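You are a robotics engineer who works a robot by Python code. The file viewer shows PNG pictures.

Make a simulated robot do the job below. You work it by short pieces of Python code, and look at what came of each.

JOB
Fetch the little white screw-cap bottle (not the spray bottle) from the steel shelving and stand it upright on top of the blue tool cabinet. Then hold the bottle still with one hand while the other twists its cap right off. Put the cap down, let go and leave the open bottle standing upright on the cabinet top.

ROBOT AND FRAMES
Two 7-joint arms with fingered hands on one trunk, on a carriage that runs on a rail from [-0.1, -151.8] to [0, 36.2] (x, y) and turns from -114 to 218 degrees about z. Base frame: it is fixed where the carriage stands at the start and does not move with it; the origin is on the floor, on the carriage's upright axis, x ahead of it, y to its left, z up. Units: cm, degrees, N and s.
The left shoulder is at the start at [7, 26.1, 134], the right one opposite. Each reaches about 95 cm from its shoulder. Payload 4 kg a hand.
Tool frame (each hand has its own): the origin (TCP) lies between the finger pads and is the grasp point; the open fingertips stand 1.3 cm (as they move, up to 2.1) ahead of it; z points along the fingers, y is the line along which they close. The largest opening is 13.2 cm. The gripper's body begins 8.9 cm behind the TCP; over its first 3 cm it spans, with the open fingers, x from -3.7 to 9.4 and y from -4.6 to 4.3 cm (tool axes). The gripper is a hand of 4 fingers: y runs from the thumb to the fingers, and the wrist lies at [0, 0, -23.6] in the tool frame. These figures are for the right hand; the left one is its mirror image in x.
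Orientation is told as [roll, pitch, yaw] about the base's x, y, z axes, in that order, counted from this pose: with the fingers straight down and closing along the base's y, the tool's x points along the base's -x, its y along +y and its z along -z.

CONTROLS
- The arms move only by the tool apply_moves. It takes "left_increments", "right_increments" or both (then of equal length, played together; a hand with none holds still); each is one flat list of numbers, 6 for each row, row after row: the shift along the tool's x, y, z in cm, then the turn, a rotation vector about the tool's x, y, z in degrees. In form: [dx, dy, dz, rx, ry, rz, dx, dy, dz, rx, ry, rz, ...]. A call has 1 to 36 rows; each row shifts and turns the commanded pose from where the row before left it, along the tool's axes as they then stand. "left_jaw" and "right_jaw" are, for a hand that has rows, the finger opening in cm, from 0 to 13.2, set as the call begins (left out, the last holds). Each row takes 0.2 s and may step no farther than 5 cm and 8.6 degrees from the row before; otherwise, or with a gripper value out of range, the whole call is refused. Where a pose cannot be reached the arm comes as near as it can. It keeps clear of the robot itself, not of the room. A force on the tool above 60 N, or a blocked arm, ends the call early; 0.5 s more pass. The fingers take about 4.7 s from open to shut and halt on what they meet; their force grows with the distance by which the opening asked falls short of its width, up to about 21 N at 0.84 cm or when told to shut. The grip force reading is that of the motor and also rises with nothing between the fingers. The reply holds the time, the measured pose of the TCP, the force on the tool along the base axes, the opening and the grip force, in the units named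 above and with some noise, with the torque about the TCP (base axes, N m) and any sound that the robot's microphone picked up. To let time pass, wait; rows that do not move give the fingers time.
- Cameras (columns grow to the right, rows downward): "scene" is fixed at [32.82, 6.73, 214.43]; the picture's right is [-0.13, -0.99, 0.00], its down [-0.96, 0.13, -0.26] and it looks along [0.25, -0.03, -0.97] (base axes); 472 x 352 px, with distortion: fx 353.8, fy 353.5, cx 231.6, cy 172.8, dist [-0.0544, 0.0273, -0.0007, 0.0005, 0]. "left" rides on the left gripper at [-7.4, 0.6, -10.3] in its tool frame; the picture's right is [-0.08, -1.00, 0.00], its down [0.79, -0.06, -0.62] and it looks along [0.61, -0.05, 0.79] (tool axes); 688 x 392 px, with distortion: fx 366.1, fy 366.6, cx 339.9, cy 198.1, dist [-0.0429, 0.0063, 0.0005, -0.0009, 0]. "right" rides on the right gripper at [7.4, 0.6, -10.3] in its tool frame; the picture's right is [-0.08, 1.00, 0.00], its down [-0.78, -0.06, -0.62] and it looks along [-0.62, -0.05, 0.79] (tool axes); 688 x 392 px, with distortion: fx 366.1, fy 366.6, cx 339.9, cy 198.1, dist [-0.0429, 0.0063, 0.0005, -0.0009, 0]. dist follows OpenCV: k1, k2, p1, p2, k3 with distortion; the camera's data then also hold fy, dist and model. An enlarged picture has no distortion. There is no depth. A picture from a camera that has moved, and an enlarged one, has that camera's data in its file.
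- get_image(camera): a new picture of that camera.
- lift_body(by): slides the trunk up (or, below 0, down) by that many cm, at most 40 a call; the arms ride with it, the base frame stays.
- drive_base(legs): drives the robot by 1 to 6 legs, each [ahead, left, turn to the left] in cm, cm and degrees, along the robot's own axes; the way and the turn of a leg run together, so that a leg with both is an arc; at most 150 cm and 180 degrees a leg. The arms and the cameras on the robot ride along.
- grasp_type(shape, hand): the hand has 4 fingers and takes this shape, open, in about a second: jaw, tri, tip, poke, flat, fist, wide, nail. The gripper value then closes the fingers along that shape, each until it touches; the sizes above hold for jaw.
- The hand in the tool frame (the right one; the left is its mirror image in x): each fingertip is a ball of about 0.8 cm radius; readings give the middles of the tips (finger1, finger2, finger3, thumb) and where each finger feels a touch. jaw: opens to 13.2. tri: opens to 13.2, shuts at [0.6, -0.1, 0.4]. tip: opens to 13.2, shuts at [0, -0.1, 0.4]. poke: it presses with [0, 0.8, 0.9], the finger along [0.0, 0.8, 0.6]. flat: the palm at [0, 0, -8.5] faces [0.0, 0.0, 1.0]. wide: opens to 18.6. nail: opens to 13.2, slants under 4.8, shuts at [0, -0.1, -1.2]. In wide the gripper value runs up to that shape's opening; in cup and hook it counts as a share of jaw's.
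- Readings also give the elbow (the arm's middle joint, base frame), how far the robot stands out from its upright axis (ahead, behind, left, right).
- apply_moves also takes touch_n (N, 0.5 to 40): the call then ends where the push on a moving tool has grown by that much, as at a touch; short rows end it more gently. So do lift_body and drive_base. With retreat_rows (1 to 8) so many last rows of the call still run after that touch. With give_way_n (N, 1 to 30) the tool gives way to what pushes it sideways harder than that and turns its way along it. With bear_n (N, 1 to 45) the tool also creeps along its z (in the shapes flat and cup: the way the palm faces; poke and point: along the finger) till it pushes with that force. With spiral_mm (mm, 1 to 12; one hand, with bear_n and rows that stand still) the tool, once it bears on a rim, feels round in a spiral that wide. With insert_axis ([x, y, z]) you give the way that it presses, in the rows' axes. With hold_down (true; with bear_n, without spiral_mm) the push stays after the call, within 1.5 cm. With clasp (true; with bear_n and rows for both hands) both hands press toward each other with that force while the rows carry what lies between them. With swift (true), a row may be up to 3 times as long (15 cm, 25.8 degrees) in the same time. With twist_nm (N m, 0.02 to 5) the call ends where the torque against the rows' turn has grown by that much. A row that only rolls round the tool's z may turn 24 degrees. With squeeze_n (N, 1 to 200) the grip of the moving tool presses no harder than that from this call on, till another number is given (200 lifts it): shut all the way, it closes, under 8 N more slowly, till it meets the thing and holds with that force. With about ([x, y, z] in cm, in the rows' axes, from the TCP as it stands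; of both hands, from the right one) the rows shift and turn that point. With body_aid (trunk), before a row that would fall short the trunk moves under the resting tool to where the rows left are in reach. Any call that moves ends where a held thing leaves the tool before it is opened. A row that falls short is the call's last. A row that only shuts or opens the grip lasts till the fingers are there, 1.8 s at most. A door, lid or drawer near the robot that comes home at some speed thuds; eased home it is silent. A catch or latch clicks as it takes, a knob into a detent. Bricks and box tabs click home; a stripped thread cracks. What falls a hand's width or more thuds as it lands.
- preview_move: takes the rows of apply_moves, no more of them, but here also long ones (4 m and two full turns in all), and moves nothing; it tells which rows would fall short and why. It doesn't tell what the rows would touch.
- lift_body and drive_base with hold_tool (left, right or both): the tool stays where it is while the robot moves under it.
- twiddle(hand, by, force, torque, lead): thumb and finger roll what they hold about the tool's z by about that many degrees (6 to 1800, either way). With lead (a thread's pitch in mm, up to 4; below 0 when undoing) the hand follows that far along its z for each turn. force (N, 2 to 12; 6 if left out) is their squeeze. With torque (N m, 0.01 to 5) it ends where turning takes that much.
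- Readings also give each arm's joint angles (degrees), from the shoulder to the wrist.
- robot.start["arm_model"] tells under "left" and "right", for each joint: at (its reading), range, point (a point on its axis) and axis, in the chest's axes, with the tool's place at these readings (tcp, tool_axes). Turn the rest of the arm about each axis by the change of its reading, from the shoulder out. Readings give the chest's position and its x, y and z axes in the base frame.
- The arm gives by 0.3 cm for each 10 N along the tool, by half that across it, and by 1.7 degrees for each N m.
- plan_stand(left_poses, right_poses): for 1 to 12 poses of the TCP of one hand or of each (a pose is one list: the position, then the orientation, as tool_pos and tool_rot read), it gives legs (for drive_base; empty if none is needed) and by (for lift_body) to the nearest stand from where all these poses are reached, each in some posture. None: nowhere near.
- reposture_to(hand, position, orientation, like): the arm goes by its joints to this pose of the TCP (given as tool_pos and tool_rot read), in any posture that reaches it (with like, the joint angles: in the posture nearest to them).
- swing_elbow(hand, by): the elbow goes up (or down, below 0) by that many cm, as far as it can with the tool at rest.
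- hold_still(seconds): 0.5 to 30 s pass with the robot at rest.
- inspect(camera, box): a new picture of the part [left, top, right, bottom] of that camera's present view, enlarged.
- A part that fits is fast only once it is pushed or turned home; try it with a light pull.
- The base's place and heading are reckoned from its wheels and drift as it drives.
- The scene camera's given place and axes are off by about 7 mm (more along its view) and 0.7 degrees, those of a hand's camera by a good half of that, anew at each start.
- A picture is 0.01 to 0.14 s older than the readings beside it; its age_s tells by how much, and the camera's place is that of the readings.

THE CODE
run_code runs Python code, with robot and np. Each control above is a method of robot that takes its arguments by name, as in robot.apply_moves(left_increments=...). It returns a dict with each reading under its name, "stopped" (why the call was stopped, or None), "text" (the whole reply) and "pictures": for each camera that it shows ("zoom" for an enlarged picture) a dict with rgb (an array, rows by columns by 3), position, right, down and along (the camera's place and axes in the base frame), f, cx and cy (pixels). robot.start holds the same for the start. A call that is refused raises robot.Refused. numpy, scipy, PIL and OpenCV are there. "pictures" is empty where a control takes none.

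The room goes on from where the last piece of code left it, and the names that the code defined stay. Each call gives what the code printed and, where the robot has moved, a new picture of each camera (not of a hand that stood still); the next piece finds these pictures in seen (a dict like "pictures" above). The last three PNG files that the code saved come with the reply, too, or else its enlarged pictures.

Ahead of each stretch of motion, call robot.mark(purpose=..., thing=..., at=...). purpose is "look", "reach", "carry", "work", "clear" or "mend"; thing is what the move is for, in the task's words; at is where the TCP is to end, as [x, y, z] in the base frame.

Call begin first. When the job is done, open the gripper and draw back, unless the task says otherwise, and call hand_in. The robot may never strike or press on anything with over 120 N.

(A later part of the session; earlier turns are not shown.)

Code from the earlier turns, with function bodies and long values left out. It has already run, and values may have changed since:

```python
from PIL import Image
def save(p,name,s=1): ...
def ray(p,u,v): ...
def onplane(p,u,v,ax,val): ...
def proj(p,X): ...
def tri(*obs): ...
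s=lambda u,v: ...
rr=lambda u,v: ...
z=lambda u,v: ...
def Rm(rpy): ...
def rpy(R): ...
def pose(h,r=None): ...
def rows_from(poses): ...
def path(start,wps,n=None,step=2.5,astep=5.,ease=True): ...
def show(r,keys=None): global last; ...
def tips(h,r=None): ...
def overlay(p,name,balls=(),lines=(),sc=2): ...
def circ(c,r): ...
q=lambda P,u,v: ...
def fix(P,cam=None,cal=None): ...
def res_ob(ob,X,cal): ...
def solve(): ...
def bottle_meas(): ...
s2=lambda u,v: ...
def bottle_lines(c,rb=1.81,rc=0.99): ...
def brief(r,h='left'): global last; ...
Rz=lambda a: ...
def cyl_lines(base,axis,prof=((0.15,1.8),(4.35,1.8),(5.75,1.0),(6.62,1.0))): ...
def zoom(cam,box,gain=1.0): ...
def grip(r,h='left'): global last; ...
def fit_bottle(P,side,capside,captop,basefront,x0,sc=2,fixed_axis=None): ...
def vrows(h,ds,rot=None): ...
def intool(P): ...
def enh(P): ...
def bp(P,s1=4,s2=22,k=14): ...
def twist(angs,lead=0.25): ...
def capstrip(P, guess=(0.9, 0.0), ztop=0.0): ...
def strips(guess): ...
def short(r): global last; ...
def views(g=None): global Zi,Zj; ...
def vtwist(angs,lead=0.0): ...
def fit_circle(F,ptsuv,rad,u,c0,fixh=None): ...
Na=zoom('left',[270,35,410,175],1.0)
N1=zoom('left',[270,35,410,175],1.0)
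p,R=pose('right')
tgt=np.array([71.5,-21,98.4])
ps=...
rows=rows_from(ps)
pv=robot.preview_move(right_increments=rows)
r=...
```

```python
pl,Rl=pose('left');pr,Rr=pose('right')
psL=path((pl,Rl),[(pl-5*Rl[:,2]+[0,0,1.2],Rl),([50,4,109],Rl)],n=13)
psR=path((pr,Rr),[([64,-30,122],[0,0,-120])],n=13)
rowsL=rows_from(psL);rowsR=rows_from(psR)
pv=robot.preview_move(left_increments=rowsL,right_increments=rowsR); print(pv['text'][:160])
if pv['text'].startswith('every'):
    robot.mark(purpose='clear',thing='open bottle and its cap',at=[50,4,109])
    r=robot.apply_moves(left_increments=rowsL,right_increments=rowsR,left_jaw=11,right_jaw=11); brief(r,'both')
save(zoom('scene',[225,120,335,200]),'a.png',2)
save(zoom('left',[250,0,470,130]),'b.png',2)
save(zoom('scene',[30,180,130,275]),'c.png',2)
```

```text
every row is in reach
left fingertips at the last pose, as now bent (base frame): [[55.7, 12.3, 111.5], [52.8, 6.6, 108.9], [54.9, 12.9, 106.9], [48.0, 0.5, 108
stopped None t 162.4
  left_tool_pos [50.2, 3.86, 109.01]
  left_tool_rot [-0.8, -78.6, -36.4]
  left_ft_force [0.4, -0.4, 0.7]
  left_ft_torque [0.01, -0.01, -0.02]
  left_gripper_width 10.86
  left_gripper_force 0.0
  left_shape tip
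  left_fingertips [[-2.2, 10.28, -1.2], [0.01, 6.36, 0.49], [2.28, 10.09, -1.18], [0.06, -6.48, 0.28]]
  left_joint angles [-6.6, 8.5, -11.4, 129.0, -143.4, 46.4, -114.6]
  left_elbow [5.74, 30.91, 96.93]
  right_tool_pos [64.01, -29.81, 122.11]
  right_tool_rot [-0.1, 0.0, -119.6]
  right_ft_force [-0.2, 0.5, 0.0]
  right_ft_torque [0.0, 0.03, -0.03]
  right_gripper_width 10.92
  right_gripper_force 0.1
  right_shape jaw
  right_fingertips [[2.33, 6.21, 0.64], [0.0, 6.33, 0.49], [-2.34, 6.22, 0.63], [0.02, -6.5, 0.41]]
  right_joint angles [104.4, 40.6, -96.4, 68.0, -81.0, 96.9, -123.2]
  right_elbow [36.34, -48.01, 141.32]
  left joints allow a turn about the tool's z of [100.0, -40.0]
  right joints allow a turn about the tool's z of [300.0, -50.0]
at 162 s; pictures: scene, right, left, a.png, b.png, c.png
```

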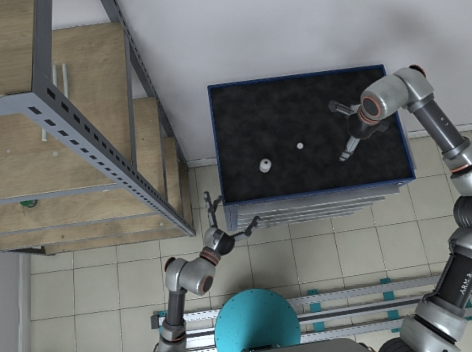

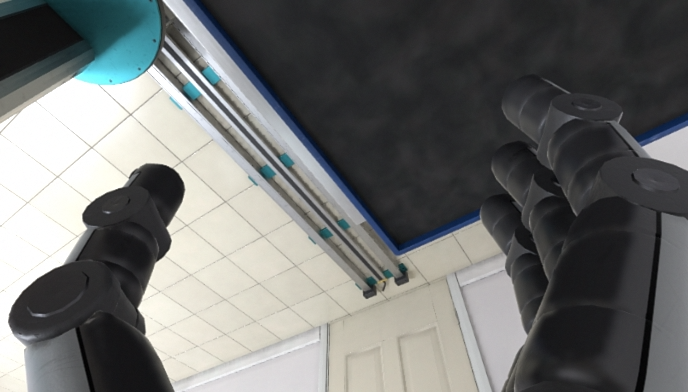

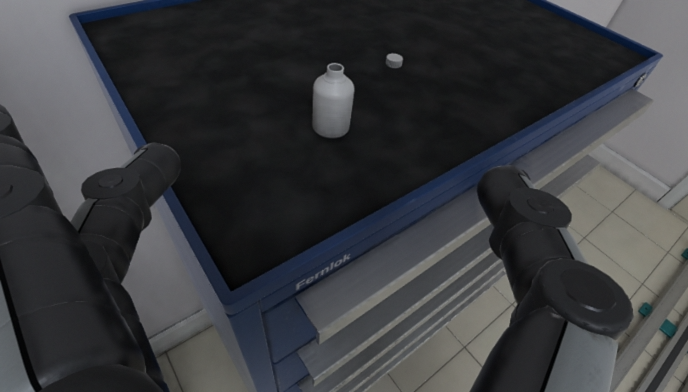

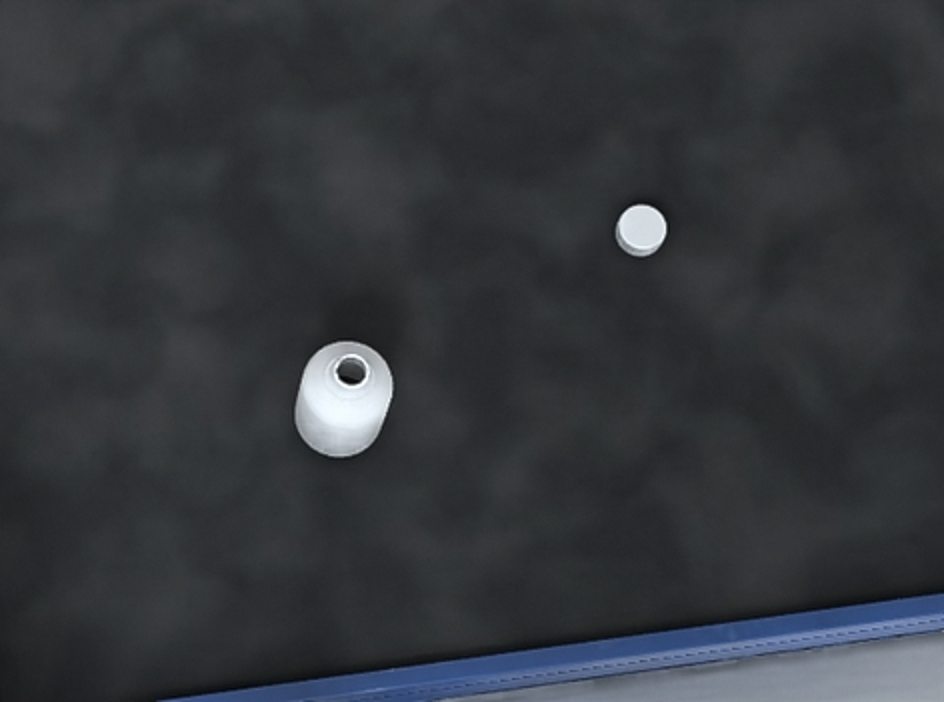

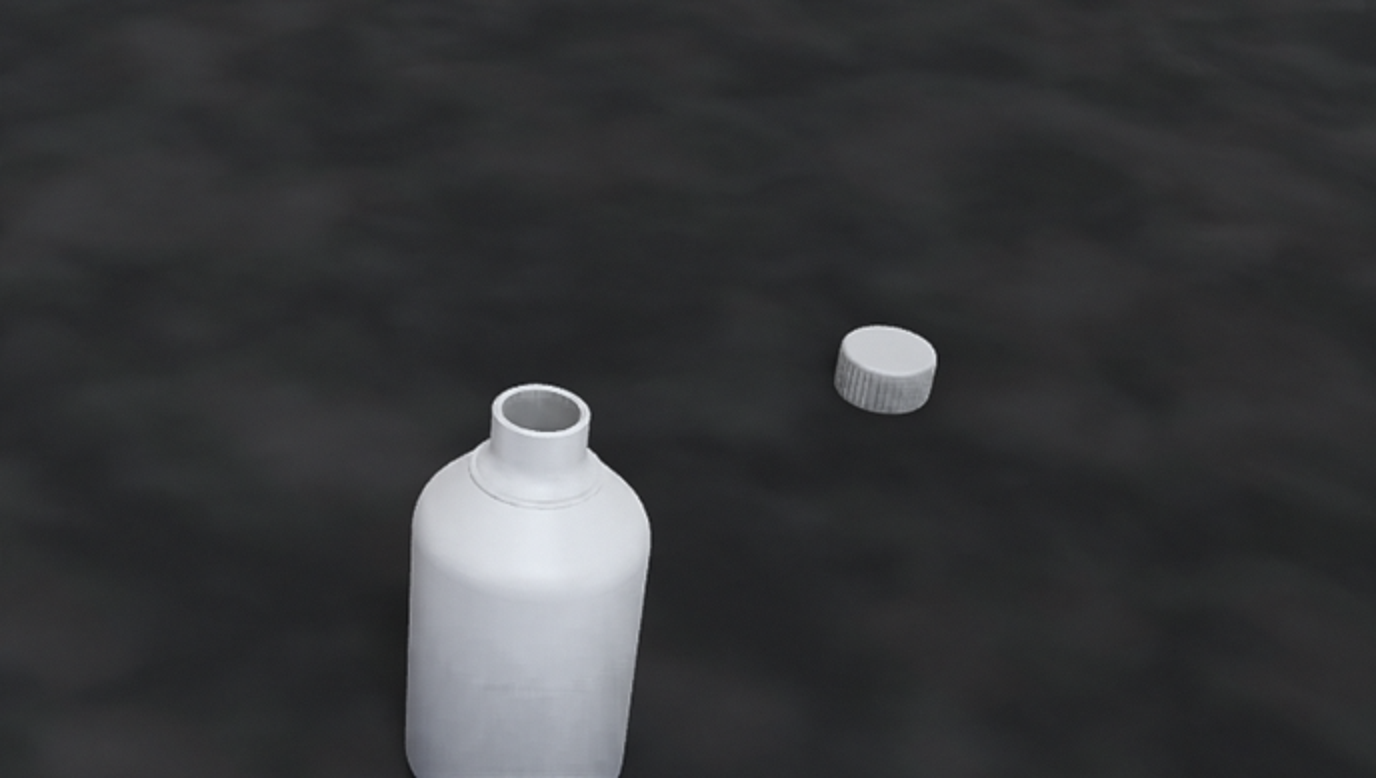

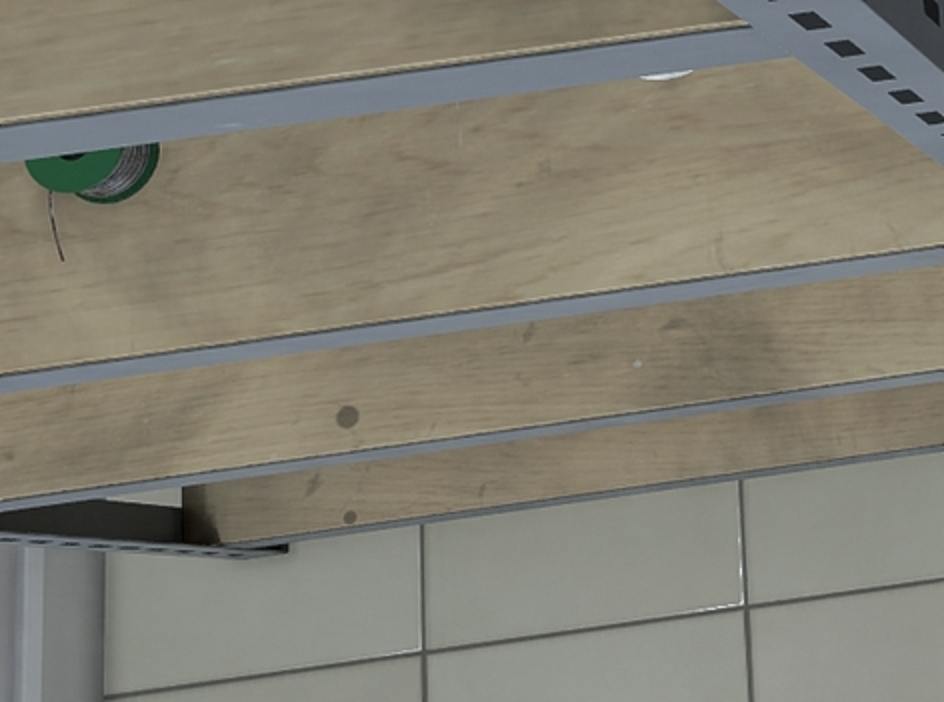

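Request:
hand_in()

```text
Handed in.
```

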